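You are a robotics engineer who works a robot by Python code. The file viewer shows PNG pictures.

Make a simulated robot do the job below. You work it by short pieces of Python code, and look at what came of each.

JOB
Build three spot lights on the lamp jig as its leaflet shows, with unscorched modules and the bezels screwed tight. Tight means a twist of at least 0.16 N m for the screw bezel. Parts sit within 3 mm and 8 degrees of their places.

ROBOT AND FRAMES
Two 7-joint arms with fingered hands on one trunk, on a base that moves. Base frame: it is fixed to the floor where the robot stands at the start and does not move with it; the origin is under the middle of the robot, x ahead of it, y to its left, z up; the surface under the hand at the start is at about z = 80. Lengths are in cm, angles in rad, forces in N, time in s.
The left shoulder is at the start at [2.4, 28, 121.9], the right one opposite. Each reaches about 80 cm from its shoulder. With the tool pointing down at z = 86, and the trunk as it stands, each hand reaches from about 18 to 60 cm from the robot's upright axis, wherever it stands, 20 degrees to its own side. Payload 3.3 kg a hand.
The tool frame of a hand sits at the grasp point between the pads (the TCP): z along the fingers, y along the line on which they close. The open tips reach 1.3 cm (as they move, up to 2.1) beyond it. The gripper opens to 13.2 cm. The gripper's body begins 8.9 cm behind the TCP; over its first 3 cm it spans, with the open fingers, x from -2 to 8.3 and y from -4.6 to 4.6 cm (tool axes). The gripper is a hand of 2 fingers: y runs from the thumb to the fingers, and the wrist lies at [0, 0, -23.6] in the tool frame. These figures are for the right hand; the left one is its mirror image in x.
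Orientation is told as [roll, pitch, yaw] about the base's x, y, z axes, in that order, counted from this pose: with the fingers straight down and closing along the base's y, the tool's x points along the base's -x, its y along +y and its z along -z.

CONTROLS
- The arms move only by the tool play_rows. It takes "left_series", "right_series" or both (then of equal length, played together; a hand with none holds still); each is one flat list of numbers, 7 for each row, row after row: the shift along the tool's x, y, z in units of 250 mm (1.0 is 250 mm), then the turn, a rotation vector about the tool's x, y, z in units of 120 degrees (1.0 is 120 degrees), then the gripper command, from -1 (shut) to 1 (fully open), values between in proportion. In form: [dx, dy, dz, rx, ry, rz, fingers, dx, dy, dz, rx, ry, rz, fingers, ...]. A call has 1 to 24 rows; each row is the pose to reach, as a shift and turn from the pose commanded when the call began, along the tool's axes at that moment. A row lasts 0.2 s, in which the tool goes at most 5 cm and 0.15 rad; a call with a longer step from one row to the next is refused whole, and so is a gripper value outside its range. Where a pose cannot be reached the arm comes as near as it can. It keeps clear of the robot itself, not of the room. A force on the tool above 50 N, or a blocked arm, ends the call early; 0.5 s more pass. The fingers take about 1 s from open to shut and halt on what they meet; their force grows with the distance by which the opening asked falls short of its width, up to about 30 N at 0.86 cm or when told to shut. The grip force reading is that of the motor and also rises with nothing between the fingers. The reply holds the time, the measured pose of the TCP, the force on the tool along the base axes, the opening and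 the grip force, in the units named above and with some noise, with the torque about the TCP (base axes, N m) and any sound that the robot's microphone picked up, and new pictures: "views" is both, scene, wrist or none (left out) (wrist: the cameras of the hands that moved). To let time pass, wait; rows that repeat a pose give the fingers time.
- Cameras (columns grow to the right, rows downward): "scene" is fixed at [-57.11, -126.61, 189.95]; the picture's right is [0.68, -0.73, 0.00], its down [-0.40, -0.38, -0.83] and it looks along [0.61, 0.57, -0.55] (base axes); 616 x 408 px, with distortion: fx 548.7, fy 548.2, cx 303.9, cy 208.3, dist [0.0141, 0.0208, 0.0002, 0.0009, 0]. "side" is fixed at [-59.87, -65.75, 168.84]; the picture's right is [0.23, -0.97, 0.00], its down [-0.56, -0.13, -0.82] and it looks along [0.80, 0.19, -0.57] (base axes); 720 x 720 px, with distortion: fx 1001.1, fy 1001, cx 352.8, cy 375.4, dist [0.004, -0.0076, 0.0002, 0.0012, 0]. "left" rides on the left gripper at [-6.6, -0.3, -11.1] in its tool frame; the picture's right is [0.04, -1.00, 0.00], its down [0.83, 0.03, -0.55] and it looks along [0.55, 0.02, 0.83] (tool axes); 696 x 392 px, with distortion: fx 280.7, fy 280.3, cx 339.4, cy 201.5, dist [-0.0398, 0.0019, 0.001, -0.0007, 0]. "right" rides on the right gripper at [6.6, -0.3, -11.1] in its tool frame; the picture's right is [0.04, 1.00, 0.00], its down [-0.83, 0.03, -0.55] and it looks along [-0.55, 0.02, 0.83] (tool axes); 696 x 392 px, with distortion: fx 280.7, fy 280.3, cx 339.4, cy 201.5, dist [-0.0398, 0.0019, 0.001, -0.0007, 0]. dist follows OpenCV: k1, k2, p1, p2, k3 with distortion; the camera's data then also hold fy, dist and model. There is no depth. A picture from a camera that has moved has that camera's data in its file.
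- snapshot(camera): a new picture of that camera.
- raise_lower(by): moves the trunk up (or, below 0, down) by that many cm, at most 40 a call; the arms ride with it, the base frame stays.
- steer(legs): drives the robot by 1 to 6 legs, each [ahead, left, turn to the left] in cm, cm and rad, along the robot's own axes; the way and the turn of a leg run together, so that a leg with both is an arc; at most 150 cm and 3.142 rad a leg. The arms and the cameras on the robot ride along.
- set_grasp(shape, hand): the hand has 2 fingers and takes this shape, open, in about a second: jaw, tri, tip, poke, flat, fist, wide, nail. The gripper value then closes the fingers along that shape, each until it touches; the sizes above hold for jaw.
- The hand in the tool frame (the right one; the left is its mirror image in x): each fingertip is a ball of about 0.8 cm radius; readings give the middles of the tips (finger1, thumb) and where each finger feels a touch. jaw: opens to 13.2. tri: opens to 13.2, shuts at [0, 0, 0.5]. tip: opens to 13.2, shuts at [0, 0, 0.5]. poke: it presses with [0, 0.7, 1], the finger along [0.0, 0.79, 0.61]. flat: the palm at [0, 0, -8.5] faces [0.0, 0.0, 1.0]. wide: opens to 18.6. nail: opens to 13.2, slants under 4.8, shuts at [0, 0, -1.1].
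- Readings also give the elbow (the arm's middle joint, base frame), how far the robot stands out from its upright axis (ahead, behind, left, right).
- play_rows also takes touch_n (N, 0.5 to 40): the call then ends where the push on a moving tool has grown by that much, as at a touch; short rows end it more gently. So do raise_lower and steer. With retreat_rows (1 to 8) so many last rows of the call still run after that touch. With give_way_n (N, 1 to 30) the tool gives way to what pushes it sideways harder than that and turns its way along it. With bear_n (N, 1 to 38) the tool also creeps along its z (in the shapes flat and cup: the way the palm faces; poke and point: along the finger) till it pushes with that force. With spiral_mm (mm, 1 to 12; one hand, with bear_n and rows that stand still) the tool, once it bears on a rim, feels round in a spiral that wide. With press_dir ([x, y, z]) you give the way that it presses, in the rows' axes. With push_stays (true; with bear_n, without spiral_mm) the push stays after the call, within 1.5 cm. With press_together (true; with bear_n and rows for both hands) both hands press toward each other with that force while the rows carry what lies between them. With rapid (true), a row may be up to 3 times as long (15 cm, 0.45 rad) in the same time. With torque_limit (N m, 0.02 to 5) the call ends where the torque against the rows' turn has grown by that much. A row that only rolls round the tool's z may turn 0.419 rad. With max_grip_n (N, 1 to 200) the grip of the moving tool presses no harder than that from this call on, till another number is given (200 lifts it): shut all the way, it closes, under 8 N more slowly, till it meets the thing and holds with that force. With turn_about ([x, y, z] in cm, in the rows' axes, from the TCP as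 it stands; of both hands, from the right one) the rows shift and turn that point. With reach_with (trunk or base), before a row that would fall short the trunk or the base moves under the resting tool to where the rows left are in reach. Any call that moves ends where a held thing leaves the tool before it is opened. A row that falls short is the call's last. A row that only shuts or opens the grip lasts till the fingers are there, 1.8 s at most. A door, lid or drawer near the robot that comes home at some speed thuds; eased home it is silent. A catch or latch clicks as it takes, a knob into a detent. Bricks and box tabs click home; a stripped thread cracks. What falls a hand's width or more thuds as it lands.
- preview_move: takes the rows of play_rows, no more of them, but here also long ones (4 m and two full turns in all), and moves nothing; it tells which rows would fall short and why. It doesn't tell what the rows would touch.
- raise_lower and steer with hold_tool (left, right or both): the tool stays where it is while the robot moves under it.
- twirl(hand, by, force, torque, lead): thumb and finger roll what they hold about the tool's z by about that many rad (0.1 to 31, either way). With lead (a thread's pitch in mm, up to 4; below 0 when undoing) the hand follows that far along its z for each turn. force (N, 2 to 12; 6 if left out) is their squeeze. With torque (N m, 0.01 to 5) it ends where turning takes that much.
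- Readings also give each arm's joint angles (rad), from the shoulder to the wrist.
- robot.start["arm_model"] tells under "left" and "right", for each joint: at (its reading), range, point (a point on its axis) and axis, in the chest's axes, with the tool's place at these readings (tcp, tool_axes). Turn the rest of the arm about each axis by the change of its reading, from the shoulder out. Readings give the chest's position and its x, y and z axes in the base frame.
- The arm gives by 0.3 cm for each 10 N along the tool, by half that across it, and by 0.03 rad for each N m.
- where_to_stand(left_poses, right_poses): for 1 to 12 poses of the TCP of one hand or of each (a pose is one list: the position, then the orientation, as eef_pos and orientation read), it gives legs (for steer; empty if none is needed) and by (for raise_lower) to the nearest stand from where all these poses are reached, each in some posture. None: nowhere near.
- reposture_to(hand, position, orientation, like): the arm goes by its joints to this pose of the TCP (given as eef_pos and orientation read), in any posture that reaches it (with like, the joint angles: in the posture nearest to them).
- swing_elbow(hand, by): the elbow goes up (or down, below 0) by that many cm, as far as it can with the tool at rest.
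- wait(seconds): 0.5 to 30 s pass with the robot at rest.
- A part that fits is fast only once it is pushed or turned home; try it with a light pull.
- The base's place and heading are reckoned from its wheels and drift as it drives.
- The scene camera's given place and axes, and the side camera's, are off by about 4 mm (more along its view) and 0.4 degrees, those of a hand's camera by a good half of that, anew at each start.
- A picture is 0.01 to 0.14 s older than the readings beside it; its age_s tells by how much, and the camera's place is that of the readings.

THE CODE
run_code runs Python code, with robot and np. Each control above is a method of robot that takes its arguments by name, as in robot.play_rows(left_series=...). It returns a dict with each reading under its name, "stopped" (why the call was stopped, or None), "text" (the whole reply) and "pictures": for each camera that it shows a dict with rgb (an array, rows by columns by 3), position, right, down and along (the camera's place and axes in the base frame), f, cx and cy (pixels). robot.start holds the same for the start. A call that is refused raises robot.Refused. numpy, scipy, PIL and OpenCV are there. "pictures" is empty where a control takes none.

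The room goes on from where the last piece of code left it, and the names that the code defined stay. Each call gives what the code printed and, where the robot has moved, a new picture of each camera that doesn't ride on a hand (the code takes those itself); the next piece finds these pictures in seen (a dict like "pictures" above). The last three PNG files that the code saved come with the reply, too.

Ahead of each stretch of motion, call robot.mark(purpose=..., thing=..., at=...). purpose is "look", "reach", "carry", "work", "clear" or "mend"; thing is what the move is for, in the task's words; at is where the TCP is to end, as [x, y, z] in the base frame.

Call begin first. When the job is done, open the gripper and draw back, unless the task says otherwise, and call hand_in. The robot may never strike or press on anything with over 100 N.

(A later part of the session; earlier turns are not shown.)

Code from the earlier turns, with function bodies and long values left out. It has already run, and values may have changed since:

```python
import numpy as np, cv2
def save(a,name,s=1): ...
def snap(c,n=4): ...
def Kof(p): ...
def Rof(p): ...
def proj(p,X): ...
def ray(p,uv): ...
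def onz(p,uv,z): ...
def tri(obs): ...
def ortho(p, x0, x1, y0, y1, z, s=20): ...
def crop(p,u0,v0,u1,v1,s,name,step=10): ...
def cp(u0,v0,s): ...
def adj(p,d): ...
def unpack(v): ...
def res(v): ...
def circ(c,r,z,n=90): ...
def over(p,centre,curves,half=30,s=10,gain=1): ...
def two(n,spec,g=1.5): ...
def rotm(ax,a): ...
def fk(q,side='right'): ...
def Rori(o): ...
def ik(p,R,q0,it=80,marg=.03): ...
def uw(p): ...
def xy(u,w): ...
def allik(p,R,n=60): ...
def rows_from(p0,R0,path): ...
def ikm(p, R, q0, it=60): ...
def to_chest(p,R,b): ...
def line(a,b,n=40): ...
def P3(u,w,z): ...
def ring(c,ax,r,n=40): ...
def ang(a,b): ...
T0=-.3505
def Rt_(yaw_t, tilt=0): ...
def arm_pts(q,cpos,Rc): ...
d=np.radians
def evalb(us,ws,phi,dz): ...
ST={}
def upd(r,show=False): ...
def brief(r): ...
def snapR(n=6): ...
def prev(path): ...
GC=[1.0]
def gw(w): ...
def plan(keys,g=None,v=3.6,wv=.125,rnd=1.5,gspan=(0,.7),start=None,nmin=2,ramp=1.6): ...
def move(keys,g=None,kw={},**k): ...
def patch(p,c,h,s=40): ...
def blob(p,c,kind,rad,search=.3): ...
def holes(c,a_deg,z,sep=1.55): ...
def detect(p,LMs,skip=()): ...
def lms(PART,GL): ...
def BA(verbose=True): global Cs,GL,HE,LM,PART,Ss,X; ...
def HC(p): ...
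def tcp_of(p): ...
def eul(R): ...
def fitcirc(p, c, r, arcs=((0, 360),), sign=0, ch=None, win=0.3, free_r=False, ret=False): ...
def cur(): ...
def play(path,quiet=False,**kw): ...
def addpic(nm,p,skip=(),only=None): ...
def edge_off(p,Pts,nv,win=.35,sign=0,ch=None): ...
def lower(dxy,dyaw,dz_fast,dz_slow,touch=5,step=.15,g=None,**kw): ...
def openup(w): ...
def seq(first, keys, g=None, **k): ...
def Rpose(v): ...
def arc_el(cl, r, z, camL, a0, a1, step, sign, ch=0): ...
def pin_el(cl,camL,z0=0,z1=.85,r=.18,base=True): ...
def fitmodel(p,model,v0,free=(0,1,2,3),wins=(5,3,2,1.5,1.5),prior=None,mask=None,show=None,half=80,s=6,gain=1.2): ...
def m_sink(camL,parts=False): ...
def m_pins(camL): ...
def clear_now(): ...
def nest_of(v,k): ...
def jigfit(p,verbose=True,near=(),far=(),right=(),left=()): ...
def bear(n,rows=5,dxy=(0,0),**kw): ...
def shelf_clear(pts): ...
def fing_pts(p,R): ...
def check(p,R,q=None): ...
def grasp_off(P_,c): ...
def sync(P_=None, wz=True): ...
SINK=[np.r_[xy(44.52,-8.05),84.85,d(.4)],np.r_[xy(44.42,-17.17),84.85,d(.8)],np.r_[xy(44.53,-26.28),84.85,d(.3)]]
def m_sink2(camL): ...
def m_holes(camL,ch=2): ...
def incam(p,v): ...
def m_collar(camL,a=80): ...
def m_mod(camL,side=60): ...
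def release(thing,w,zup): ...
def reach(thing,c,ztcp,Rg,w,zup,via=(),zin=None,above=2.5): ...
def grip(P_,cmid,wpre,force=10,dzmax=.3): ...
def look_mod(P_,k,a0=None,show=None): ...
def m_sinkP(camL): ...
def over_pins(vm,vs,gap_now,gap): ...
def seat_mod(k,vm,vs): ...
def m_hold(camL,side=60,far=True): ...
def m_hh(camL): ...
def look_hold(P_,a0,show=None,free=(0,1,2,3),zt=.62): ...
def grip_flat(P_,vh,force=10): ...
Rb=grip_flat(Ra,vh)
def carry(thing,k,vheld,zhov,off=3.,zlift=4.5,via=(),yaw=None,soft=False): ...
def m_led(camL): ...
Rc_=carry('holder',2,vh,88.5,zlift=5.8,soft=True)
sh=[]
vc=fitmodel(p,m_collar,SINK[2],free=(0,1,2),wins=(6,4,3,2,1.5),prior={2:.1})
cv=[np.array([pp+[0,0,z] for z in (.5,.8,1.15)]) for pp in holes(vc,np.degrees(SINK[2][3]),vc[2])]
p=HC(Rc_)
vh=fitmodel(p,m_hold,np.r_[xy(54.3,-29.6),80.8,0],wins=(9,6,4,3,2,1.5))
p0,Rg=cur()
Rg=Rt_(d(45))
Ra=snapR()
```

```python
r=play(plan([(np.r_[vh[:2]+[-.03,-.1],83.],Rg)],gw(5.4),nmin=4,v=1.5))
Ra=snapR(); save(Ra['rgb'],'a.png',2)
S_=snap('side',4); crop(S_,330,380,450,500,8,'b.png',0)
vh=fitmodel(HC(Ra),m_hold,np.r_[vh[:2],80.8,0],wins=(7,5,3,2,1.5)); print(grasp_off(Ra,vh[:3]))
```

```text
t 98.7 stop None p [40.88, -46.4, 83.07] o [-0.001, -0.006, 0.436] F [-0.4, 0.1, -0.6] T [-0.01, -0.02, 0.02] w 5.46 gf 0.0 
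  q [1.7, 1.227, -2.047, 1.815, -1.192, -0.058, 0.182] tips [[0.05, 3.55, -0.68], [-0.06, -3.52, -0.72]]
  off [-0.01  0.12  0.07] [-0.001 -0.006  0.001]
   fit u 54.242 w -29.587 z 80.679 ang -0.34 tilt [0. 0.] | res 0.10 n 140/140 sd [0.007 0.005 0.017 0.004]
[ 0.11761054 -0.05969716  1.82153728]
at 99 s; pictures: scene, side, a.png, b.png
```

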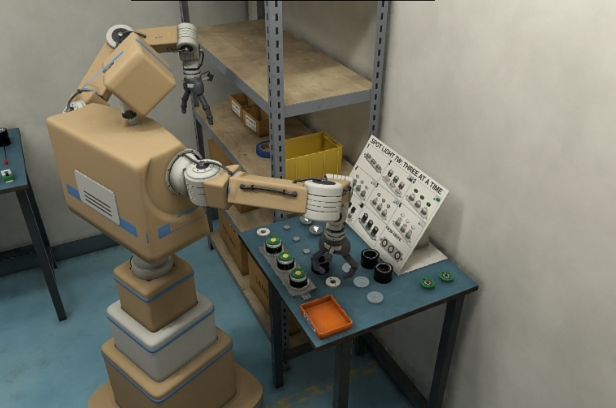

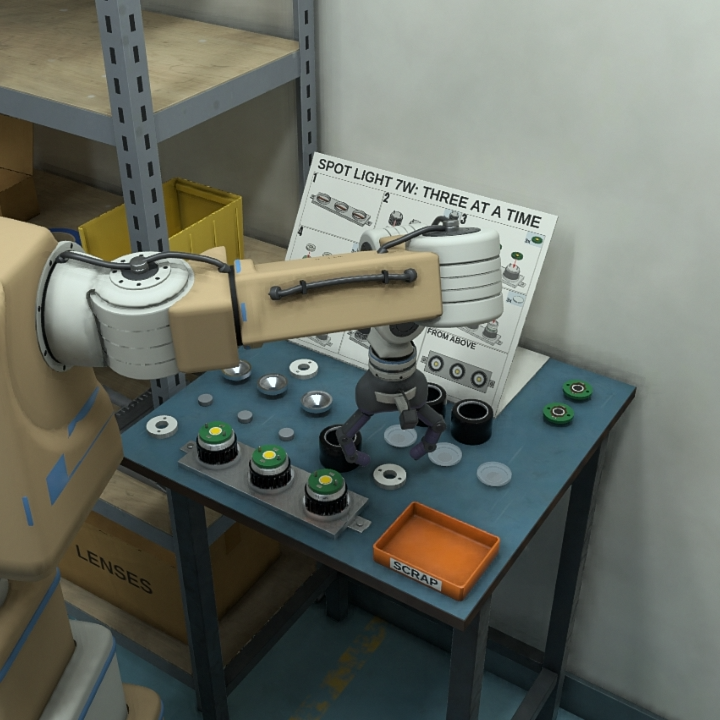

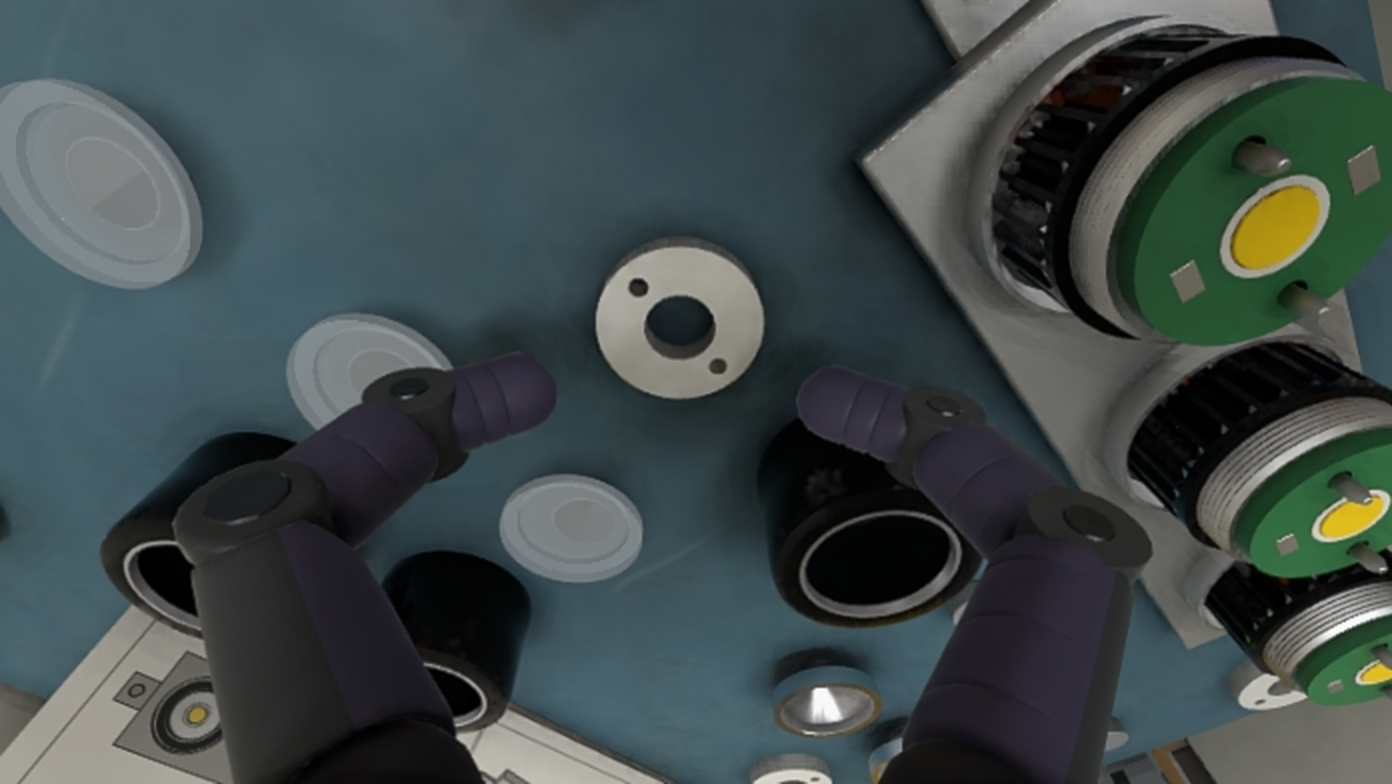

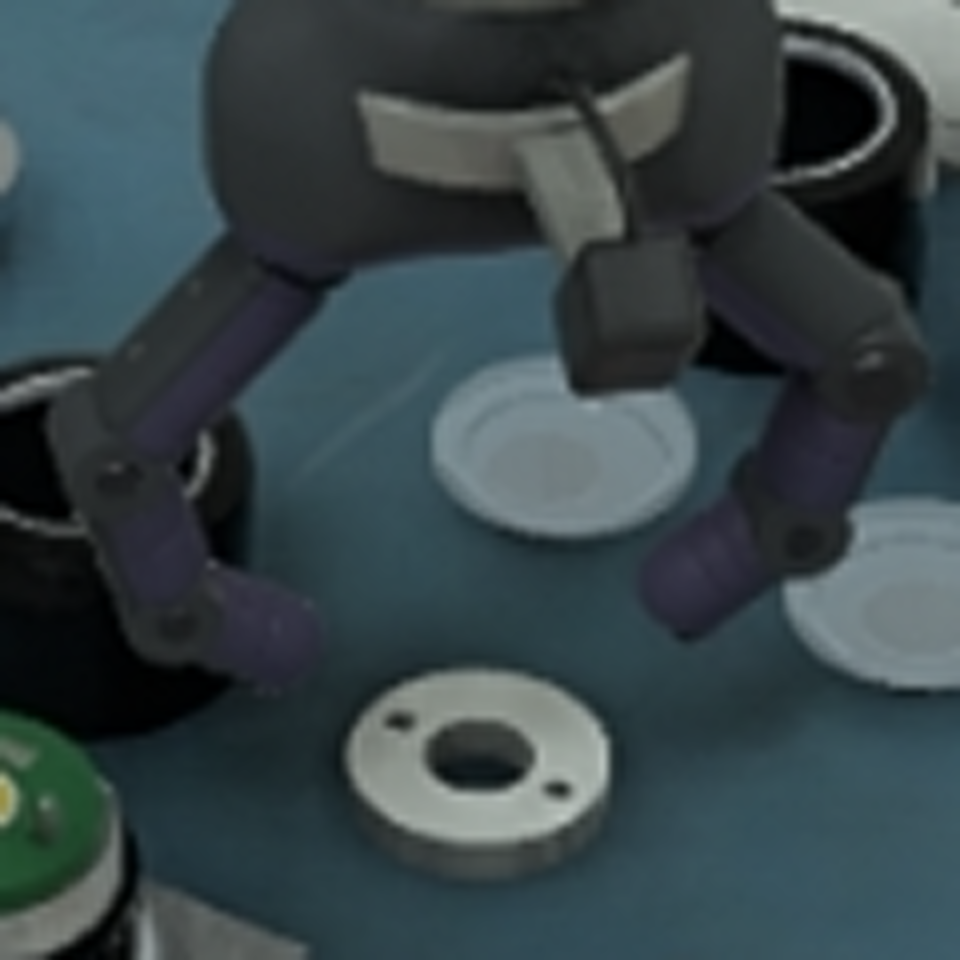

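```python
def grip_nail(P_,vh,force=8):
    tp,tR=tcp_of(P_); tipz=np.mean([t[2] for t in ST['right_fingertips']])
    dl=vh[:3]-(tp+tR[:,2]*tipz); print('offset',(tR.T@dl).round(2)); assert np.linalg.norm(dl[:2])<.6
    dz=-dl[2]+.8-.95
    r=lower(dl,0,max(.05,dz-.35),.75,touch=2.5,step=.15)
    p0,Rg=cur(); dn=[float(v) for v in Rg.T@np.array([0,0,-1.])]
    r=play([(p0,Rg,-1)]*4,max_grip_n=force,bear_n=3,press_dir=dn); return snapR()
Rb=grip_nail(Ra,vh); sh=[]
vh,vh6=look_hold(Rb,vh[3],sh,zt=-.6); save(Rb['rgb'],'a.png',2); save(sh[0],'b.png')
```

```text
offset [ 0.12 -0.06  2.98]
  >> ["stopped in row 10 (right hand): the force on the tool changed by as much as was asked; the commanded pose now lies on the row's line, as far along as the tool got"]
t 101.2 stop stopped in row 10 (right hand): the force on the tool changed by as much as was asked; the commanded pose now lies on the row's line, as far along as the tool got p [41.0, -46.42, 80.28] o [-0.001, -0.006, 0.436] F [0.3, 0.6, 0.1] T [0.01, 0.01, -0.02] w 5.46 gf 0.1 
  q [1.614, 1.201, -2.061, 1.761, -1.101, -0.082, 0.152] tips [[0.05, 3.55, -0.68], [-0.06, -3.52, -0.72]]
  off [0. 0. 0.] [-0. -0.  0.]
  >> ['right_mean force: [-0.67, -0.03, 3.2]', 'right_touch: [[0.14, 1.65, -0.39], [0.18, -2.7, -0.3]]']
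t 104.1 stop None p [40.98, -46.43, 80.24] o [-0.003, -0.006, 0.436] F [-0.8, -0.7, 3.3] T [-0.06, -0.03, -0.01] w 3.86 gf 7.8 
  q [1.613, 1.201, -2.059, 1.759, -1.1, -0.084, 0.152] tips [[-0.07, 2.17, -1.13], [-0.08, -3.18, -1.07]]
  off [0. 0. 0.] [-0.002 -0.     0.   ]
   fit u 54.194 w -29.625 z 81.320 ang 4.10 tilt [0. 0.] | res 0.38 n 14/140 sd [0.025 0.018 0.042 0.007]
   fit u 53.477 w -30.400 z 83.177 ang -4.61 tilt [-19.6  14.3] | res 0.25 n 29/140 sd [0.047 0.02  0.077 0.01  0.007 0.007]
   in tool [ 1.13  0.06 -2.89]
at 104 s; pictures: scene, side, a.png, b.png
```

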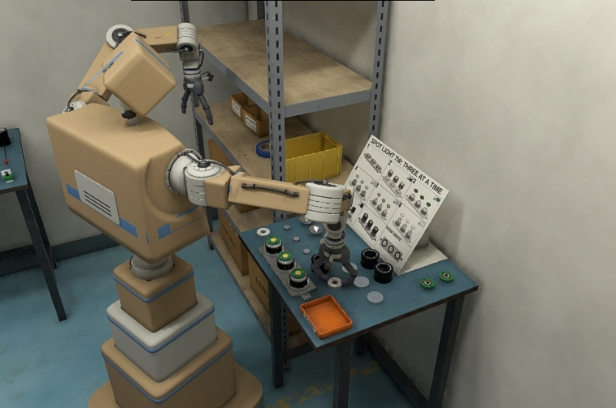

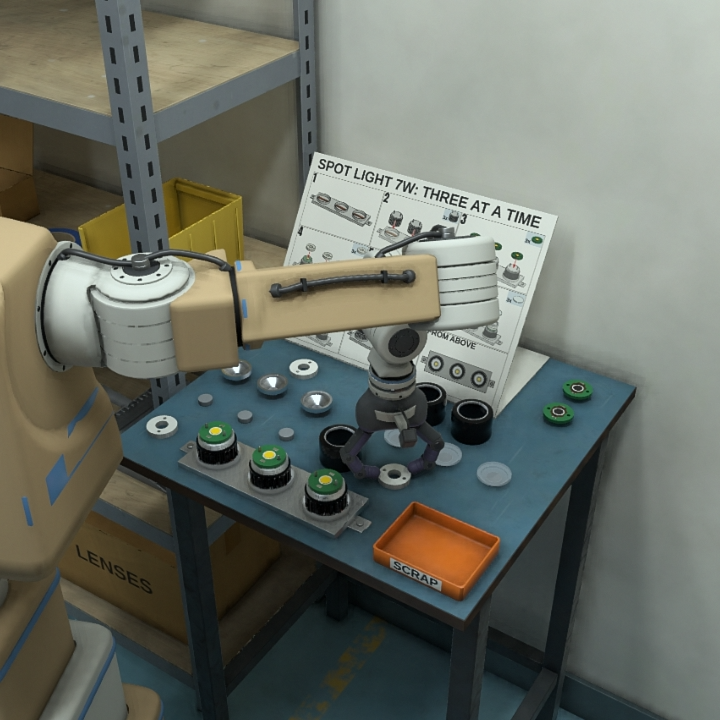

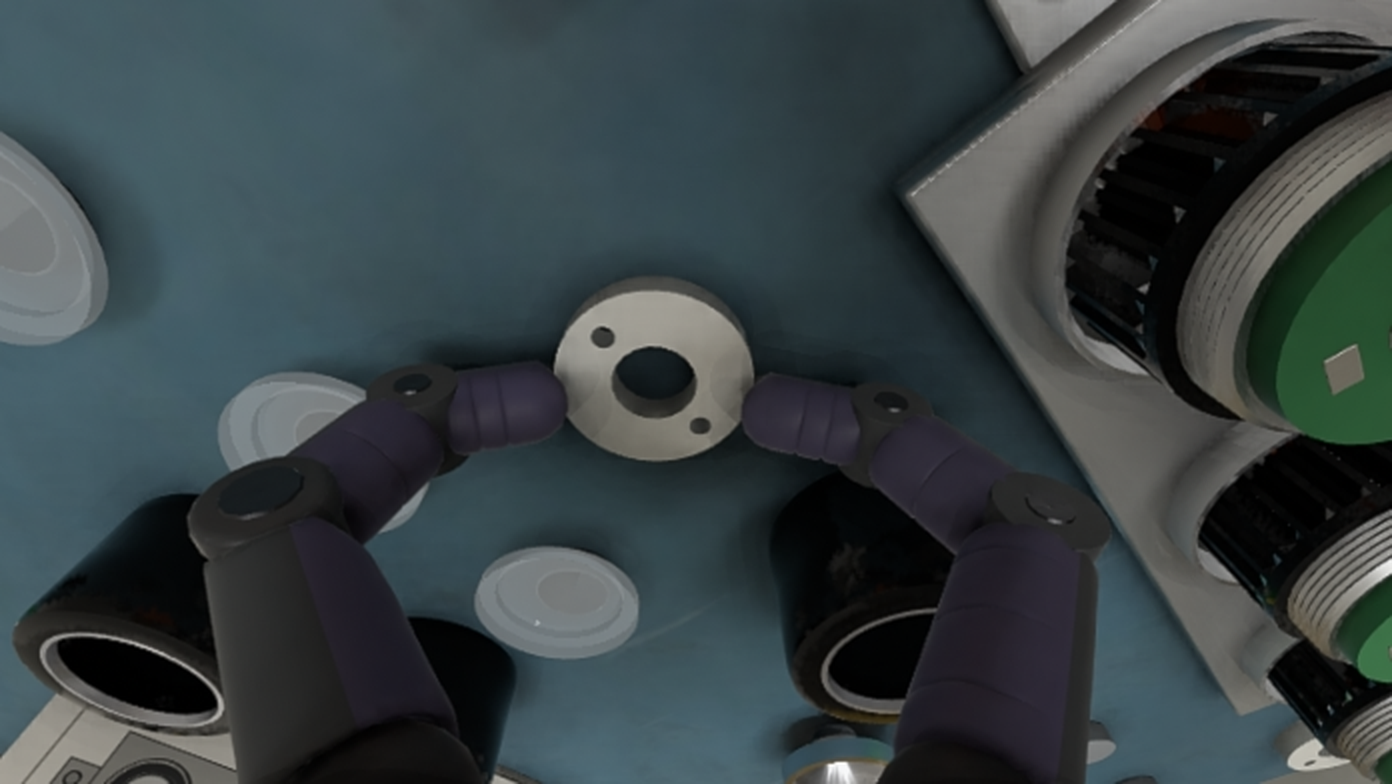

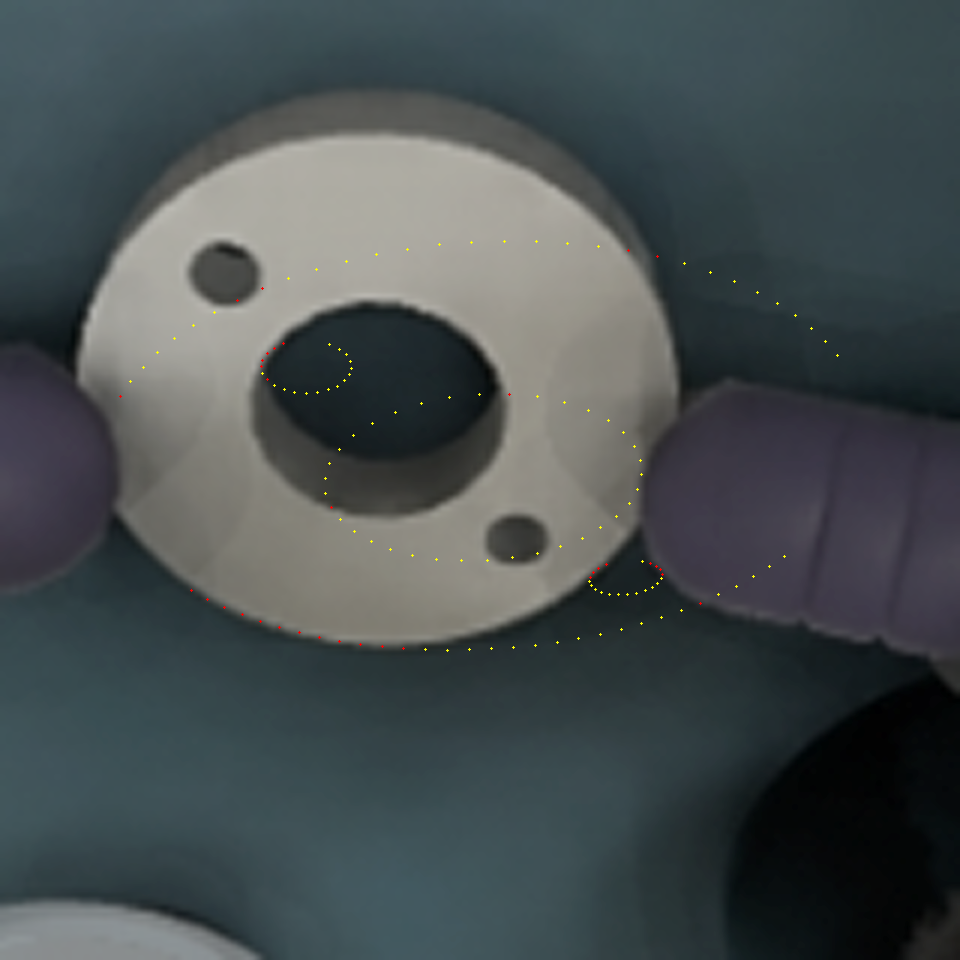

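```python
def look_hold(P_,a0,show=None,zt=-.55):
    p=HC(P_); tp,tR=tcp_of(P_); ym=np.mean([t[1] for t in ST['right_fingertips']])
    v=fitmodel(p,m_hold,np.r_[tp+tR@np.array([.1,ym,zt]),a0],wins=(9,7,5,3,2,1.5)); v6=fitmodel(p,m_hold,v,free=range(6),show=show); print('   in tool',(tR.T@(v6[:3]-tp)).round(2)); return v,v6
vh,vh6=look_hold(Rb,0.)
def carry(thing,k,vheld,zhov,off=3.,zlift=4.5,via=(),yaw=None,soft=False,P_=None):
    p0,Rg=cur(); dyaw=SINK[k][3]-vheld[3] if yaw is None else yaw; Rz=rotm([0,0,1],dyaw); Rp=Rz@Rg
    fw=-Rp[:,0].copy(); fw[2]=0; fw/=np.linalg.norm(fw)
    rel=np.zeros(3) if P_ is None else Rz@(tcp_of(P_)[0]-vheld[:3])   # zhov is then the height of the part's top
    fin=np.r_[SINK[k][:2],zhov]+rel; tg=fin+fw*off
    robot.mark(purpose='carry',thing=thing,at=[float(fin[0]),float(fin[1]),float(fin[2]-1.7)])
    back=np.r_[(via[-1][0] if via else p0)[:2]-tg[:2],0]; back/=np.linalg.norm(back)
    keys=[(p0+[0,0,zlift],Rg)]+list(via)+[(tg+back*2.5+[0,0,.4],Rp),(tg,Rp)]
    if soft:
        first=[(p0+[0,0,h],Rg,GC[0]) for h in (.3,.9,1.7)]; path=seq(first,keys,rnd=1.,v=3.)
    else: path=plan(keys,rnd=1.,v=3.)
    t=prev(path)
    if not t.startswith('every'): raise Exception(t)
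    r=play(path)
    if r['stopped']: raise Exception(r['stopped'])
    return snapR()
def look_stack(P_,k,show):
    p=HC(P_)
    vc=fitmodel(p,m_collar,SINK[k],free=(0,1,2),wins=(6,4,3,2,1.5),prior={2:.1})
    vl=fitmodel(p,m_led,vc,free=(0,1,2),wins=(4,3,2,1.5),prior={2:.1})
    cv=[np.array([pp+[0,0,z] for z in (.5,.8,1.15)]) for pp in holes(vc,np.degrees(SINK[k][3]),vc[2])]
    show.append(over(p,vc[:3],cv,80,6,1.2)); return vc,vl
Rc_=carry('holder',2,vh,87.8,zlift=6,soft=True,P_=Rb); sh=[]
vh,vh6=look_hold(Rc_,SINK[2][3],sh); vc,vl=look_stack(Rc_,2,sh)
save(np.hstack(sh),'b.png'); save(Rc_['rgb'],'a.png',2)
```

```text
fit u 54.690 w -30.164 z 80.818 ang -0.20 tilt [0. 0.] | res 0.11 n 140/140 sd [0.007 0.004 0.012 0.003]
   fit u 54.670 w -30.181 z 80.865 ang -0.41 tilt [-0.5  0.4] | res 0.11 n 139/140 sd [0.015 0.006 0.027 0.004 0.005 0.006]
   in tool [ 0.14 -0.63 -0.57]
  >> ['right_touch: [[0.3, 1.5, -0.44], [0.3, -2.81, -0.23]]']
t 106.6 stop None p [35.25, -38.12, 87.19] o [-0.001, -0.003, 0.451] F [-0.1, 0.1, -0.6] T [0.02, 0.01, -0.04] w 3.87 gf 8.1 
  q [1.827, 1.18, -2.04, 2.302, -1.323, -0.105, 0.688] tips [[-0.07, 2.17, -1.13], [0.0, -3.39, -0.96]]
  off [-0.09 -0.06 -0.08] [0.    0.003 0.003]
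   fit u 46.696 w -24.096 z 87.390 ang 1.56 tilt [0. 0.] | res 0.39 n 87/140 sd [0.01  0.006 0.019 0.003]
   fit u 46.529 w -24.250 z 87.774 ang 0.22 tilt [-3.1  4.5] | res 0.15 n 137/140 sd [0.018 0.007 0.034 0.005 0.005 0.006]
   in tool [ 0.13 -0.68 -0.51]
   fit u 44.501 w -26.209 z 84.759 ang 0.48 tilt [0. 0.] | res 0.09 n 46/51 sd [0.004 0.004 0.028]
   fit u 44.467 w -26.192 z 84.582 ang 0.48 tilt [0. 0.] | res 0.10 n 57/63 sd [0.006 0.004 0.028]
at 107 s; pictures: scene, side, b.png, a.png
```

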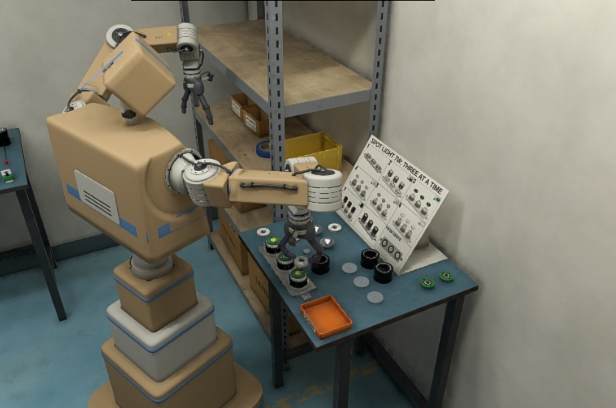

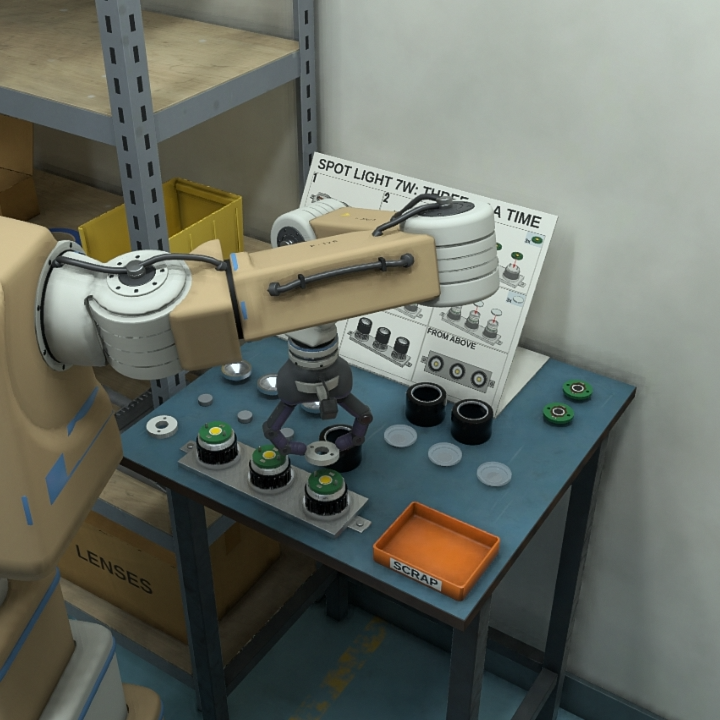

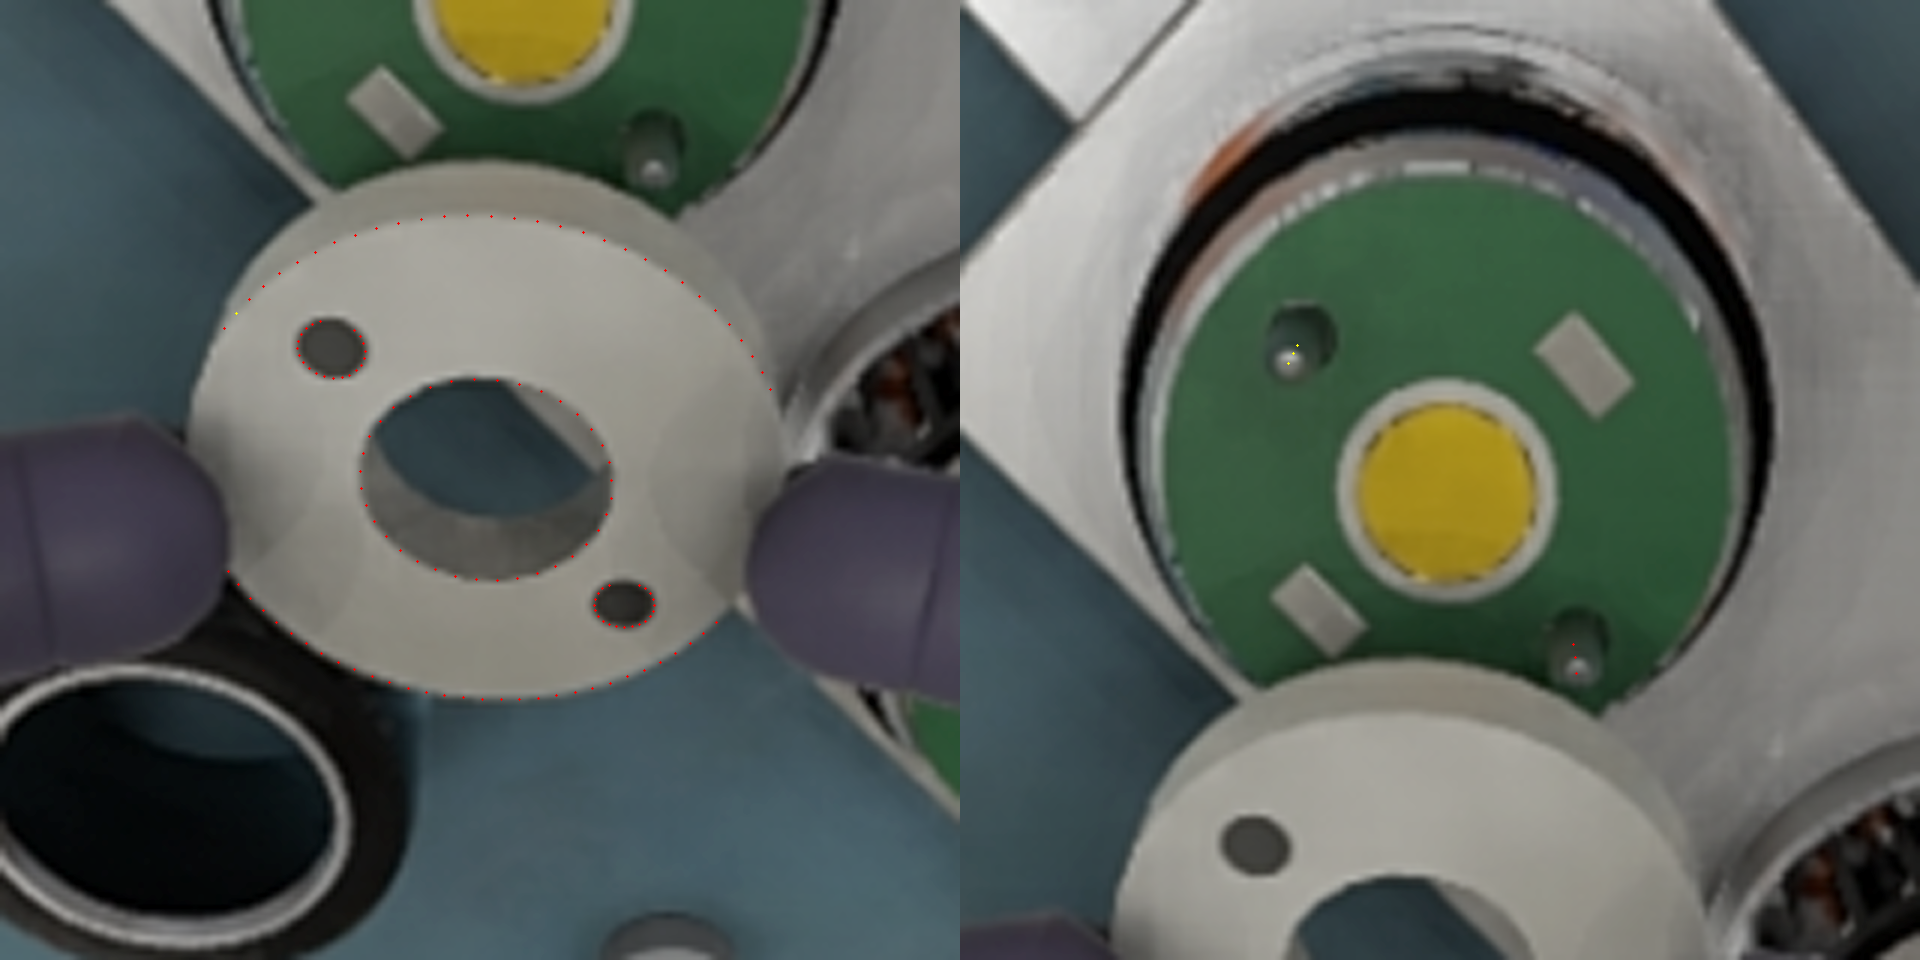

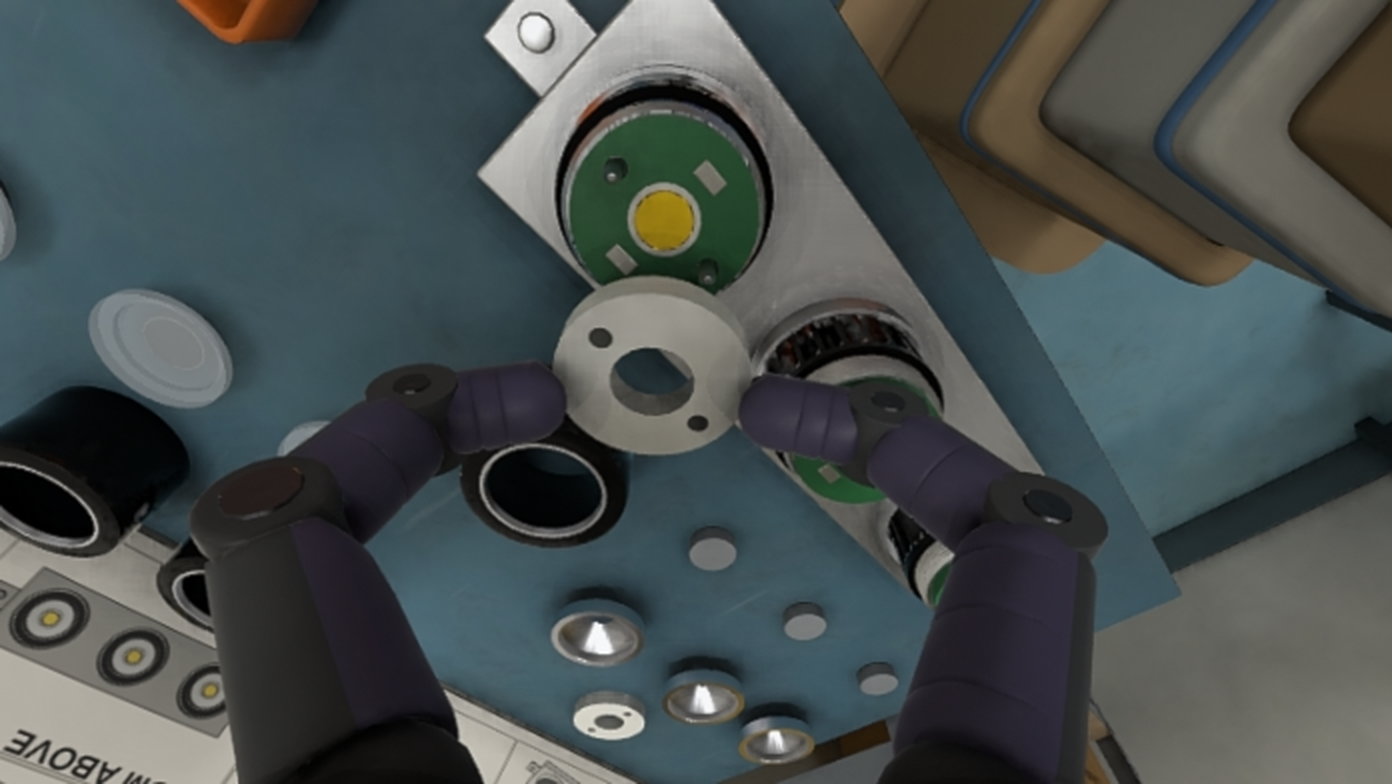

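```python
def place_pose(P_,v6,cdes,ang,level=True):
    Rc=Rpose(v6); Rd=rotm([0,0,1],T0+ang); Rn=Rd@Rc.T
    if not level: Rn=rotm([0,0,1],ang-v6[3])
    tp,tR=tcp_of(P_); tnew=np.array(cdes)+Rn@(tp-v6[:3]); p0,R0_=cur()
    return p0+(tnew-tp),Rn@R0_
def step_to(pn,Rn):
    p0,R0_=cur(); dl=pn-p0
    r=play(plan([(p0+dl*[.8,.8,.4],Rn),(pn,Rn)],v=1.3,rnd=.3,wv=.06))
    if r['stopped']: raise Exception(r['stopped'])
    return snapR()
pn,Rn=place_pose(Rc_,vh6,vc[:3]+[0,0,2.4],SINK[2][3])
Rd=step_to(pn,Rn); sh=[]
vh,vh6=look_hold(Rd,SINK[2][3],sh)
vc=fitmodel(HC(Rd),lambda c:m_collar(c,95),vc,free=(0,1,2),wins=(6,4,3,2,1.5),prior={2:.1},show=sh)
bot=vh6[:3]-Rpose(vh6)[:,2]*.8; print('sink - holder bottom',uw(vc[:3]-bot),bot[2]-vc[2]); save(np.hstack(sh),'a.png')
```

```text
>> ['right_touch: [[0.25, 1.56, -0.43], [0.35, -2.82, -0.21]]']
t 107.7 stop None p [32.76, -39.29, 86.66] o [-0.015, -0.094, 0.454] F [-0.3, 0.4, -0.3] T [0.01, -0.01, -0.05] w 3.87 gf 8.7 
  q [1.806, 1.368, -2.053, 2.44, -1.292, -0.25, 0.623] tips [[-0.07, 2.17, -1.13], [0.0, -3.39, -0.96]]
  off [-0.05 -0.1   0.  ] [0.004 0.006 0.001]
   fit u 44.662 w -26.050 z 87.081 ang 0.48 tilt [0. 0.] | res 0.11 n 134/140 sd [0.008 0.004 0.012 0.003]
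   fit u 44.636 w -26.074 z 87.130 ang 0.42 tilt [-0.1  0.7] | res 0.11 n 133/140 sd [0.02  0.008 0.031 0.004 0.004 0.006]
   in tool [ 0.12 -0.68 -0.49]
   fit u 44.503 w -26.054 z 84.738 ang 0.48 tilt [0. 0.] | res 0.11 n 42/43 sd [0.012 0.007 0.04 ]
sink - holder bottom [-0.12391057  0.02217758] 1.592306210124704
at 108 s; pictures: scene, side, a.png
```

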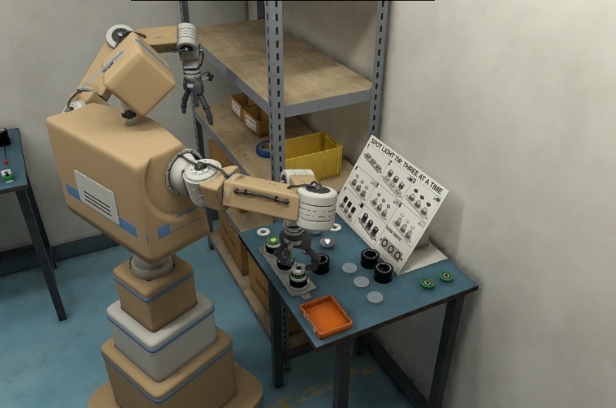

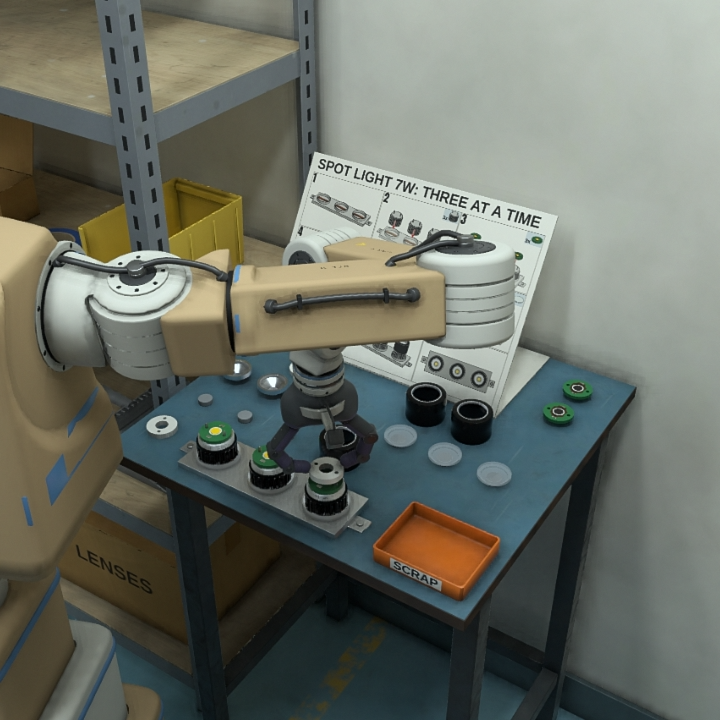

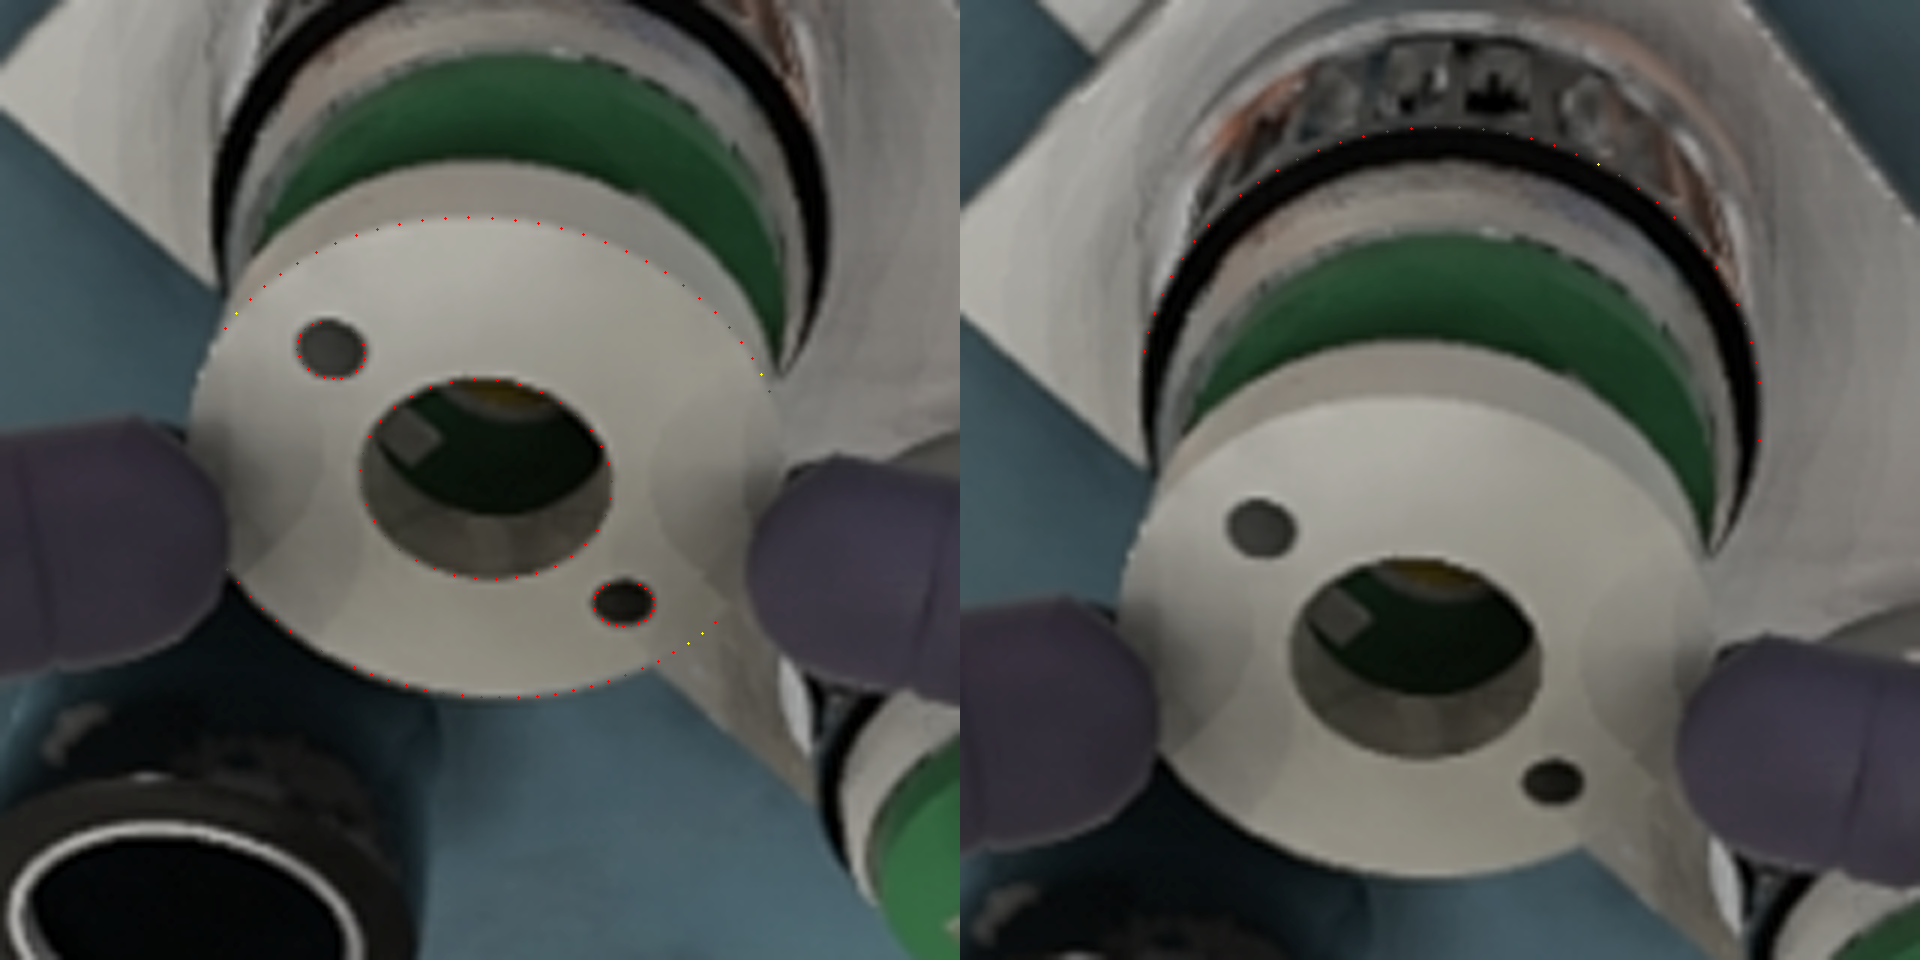

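```python
def lower_hold(k,vh,vh6,vc,P_):
    bot=(vh6[:3]+vh[:3])/2-Rpose(vh6)[:,2]*.8; dl=vc[:3]-bot; gap=bot[2]-vc[2]-.5
    fw=-tcp_of(P_)[1][:,0]; fw[2]=0; dl=dl-.02*fw; print('corr',uw(dl).round(3),'gap',round(gap,2)); assert np.linalg.norm(dl[:2])<.35
    r=lower(dl,0,.2,gap+.25,touch=3.,step=.13)
    Re=snapR(); sh=[]; vh,vh6=look_hold(Re,SINK[k][3],sh)
    vc=fitmodel(HC(Re),lambda c:m_collar(c,100),vc,free=(0,1,2),wins=(6,4,3,2,1.5),prior={2:.1})
    print('sink - holder',uw(vc[:3]-vh6[:3]).round(3),'top over sink',round(vh6[2]-vc[2],2)); save(sh[0],'b.png'); save(Re['rgb'],'a.png',2)
    return Re,vh,vh6,vc
Re,vh,vh6,vc=lower_hold(2,vh,vh6,vc,Rd)
```

```text
corr [-0.15  -0.004] gap 1.07
  >> ['right_touch: [[0.21, 1.63, -0.51], [0.33, -2.86, -0.2]]', "stopped in row 11 (right hand): the force on the tool changed by as much as was asked; the commanded pose now lies on the row's line, as far along as the tool got"]
t 110.4 stop stopped in row 11 (right hand): the force on the tool changed by as much as was asked; the commanded pose now lies on the row's line, as far along as the tool got p [32.63, -39.25, 85.69] o [-0.015, -0.091, 0.452] F [0.1, 0.1, -0.2] T [-0.04, 0.02, 0.02] w 3.87 gf 8.3 
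  q [1.768, 1.363, -2.063, 2.424, -1.26, -0.284, 0.604] tips [[0.03, 2.13, -1.2], [0.0, -3.39, -0.96]]
  off [0. 0. 0.] [ 0. -0. -0.]
   fit u 44.521 w -26.171 z 86.142 ang 0.57 tilt [0. 0.] | res 0.20 n 131/140 sd [0.009 0.004 0.013 0.004]
   fit u 44.491 w -26.200 z 86.202 ang 0.51 tilt [0. 1.] | res 0.11 n 130/140 sd [0.021 0.008 0.032 0.005 0.005 0.006]
   in tool [ 0.11 -0.72 -0.51]
   fit u 44.552 w -26.107 z 84.797 ang 0.48 tilt [0. 0.] | res 0.10 n 40/41 sd [0.013 0.007 0.04 ]
sink - holder [0.061 0.093] top over sink 1.41
at 110 s; pictures: scene, side, b.png, a.png
```

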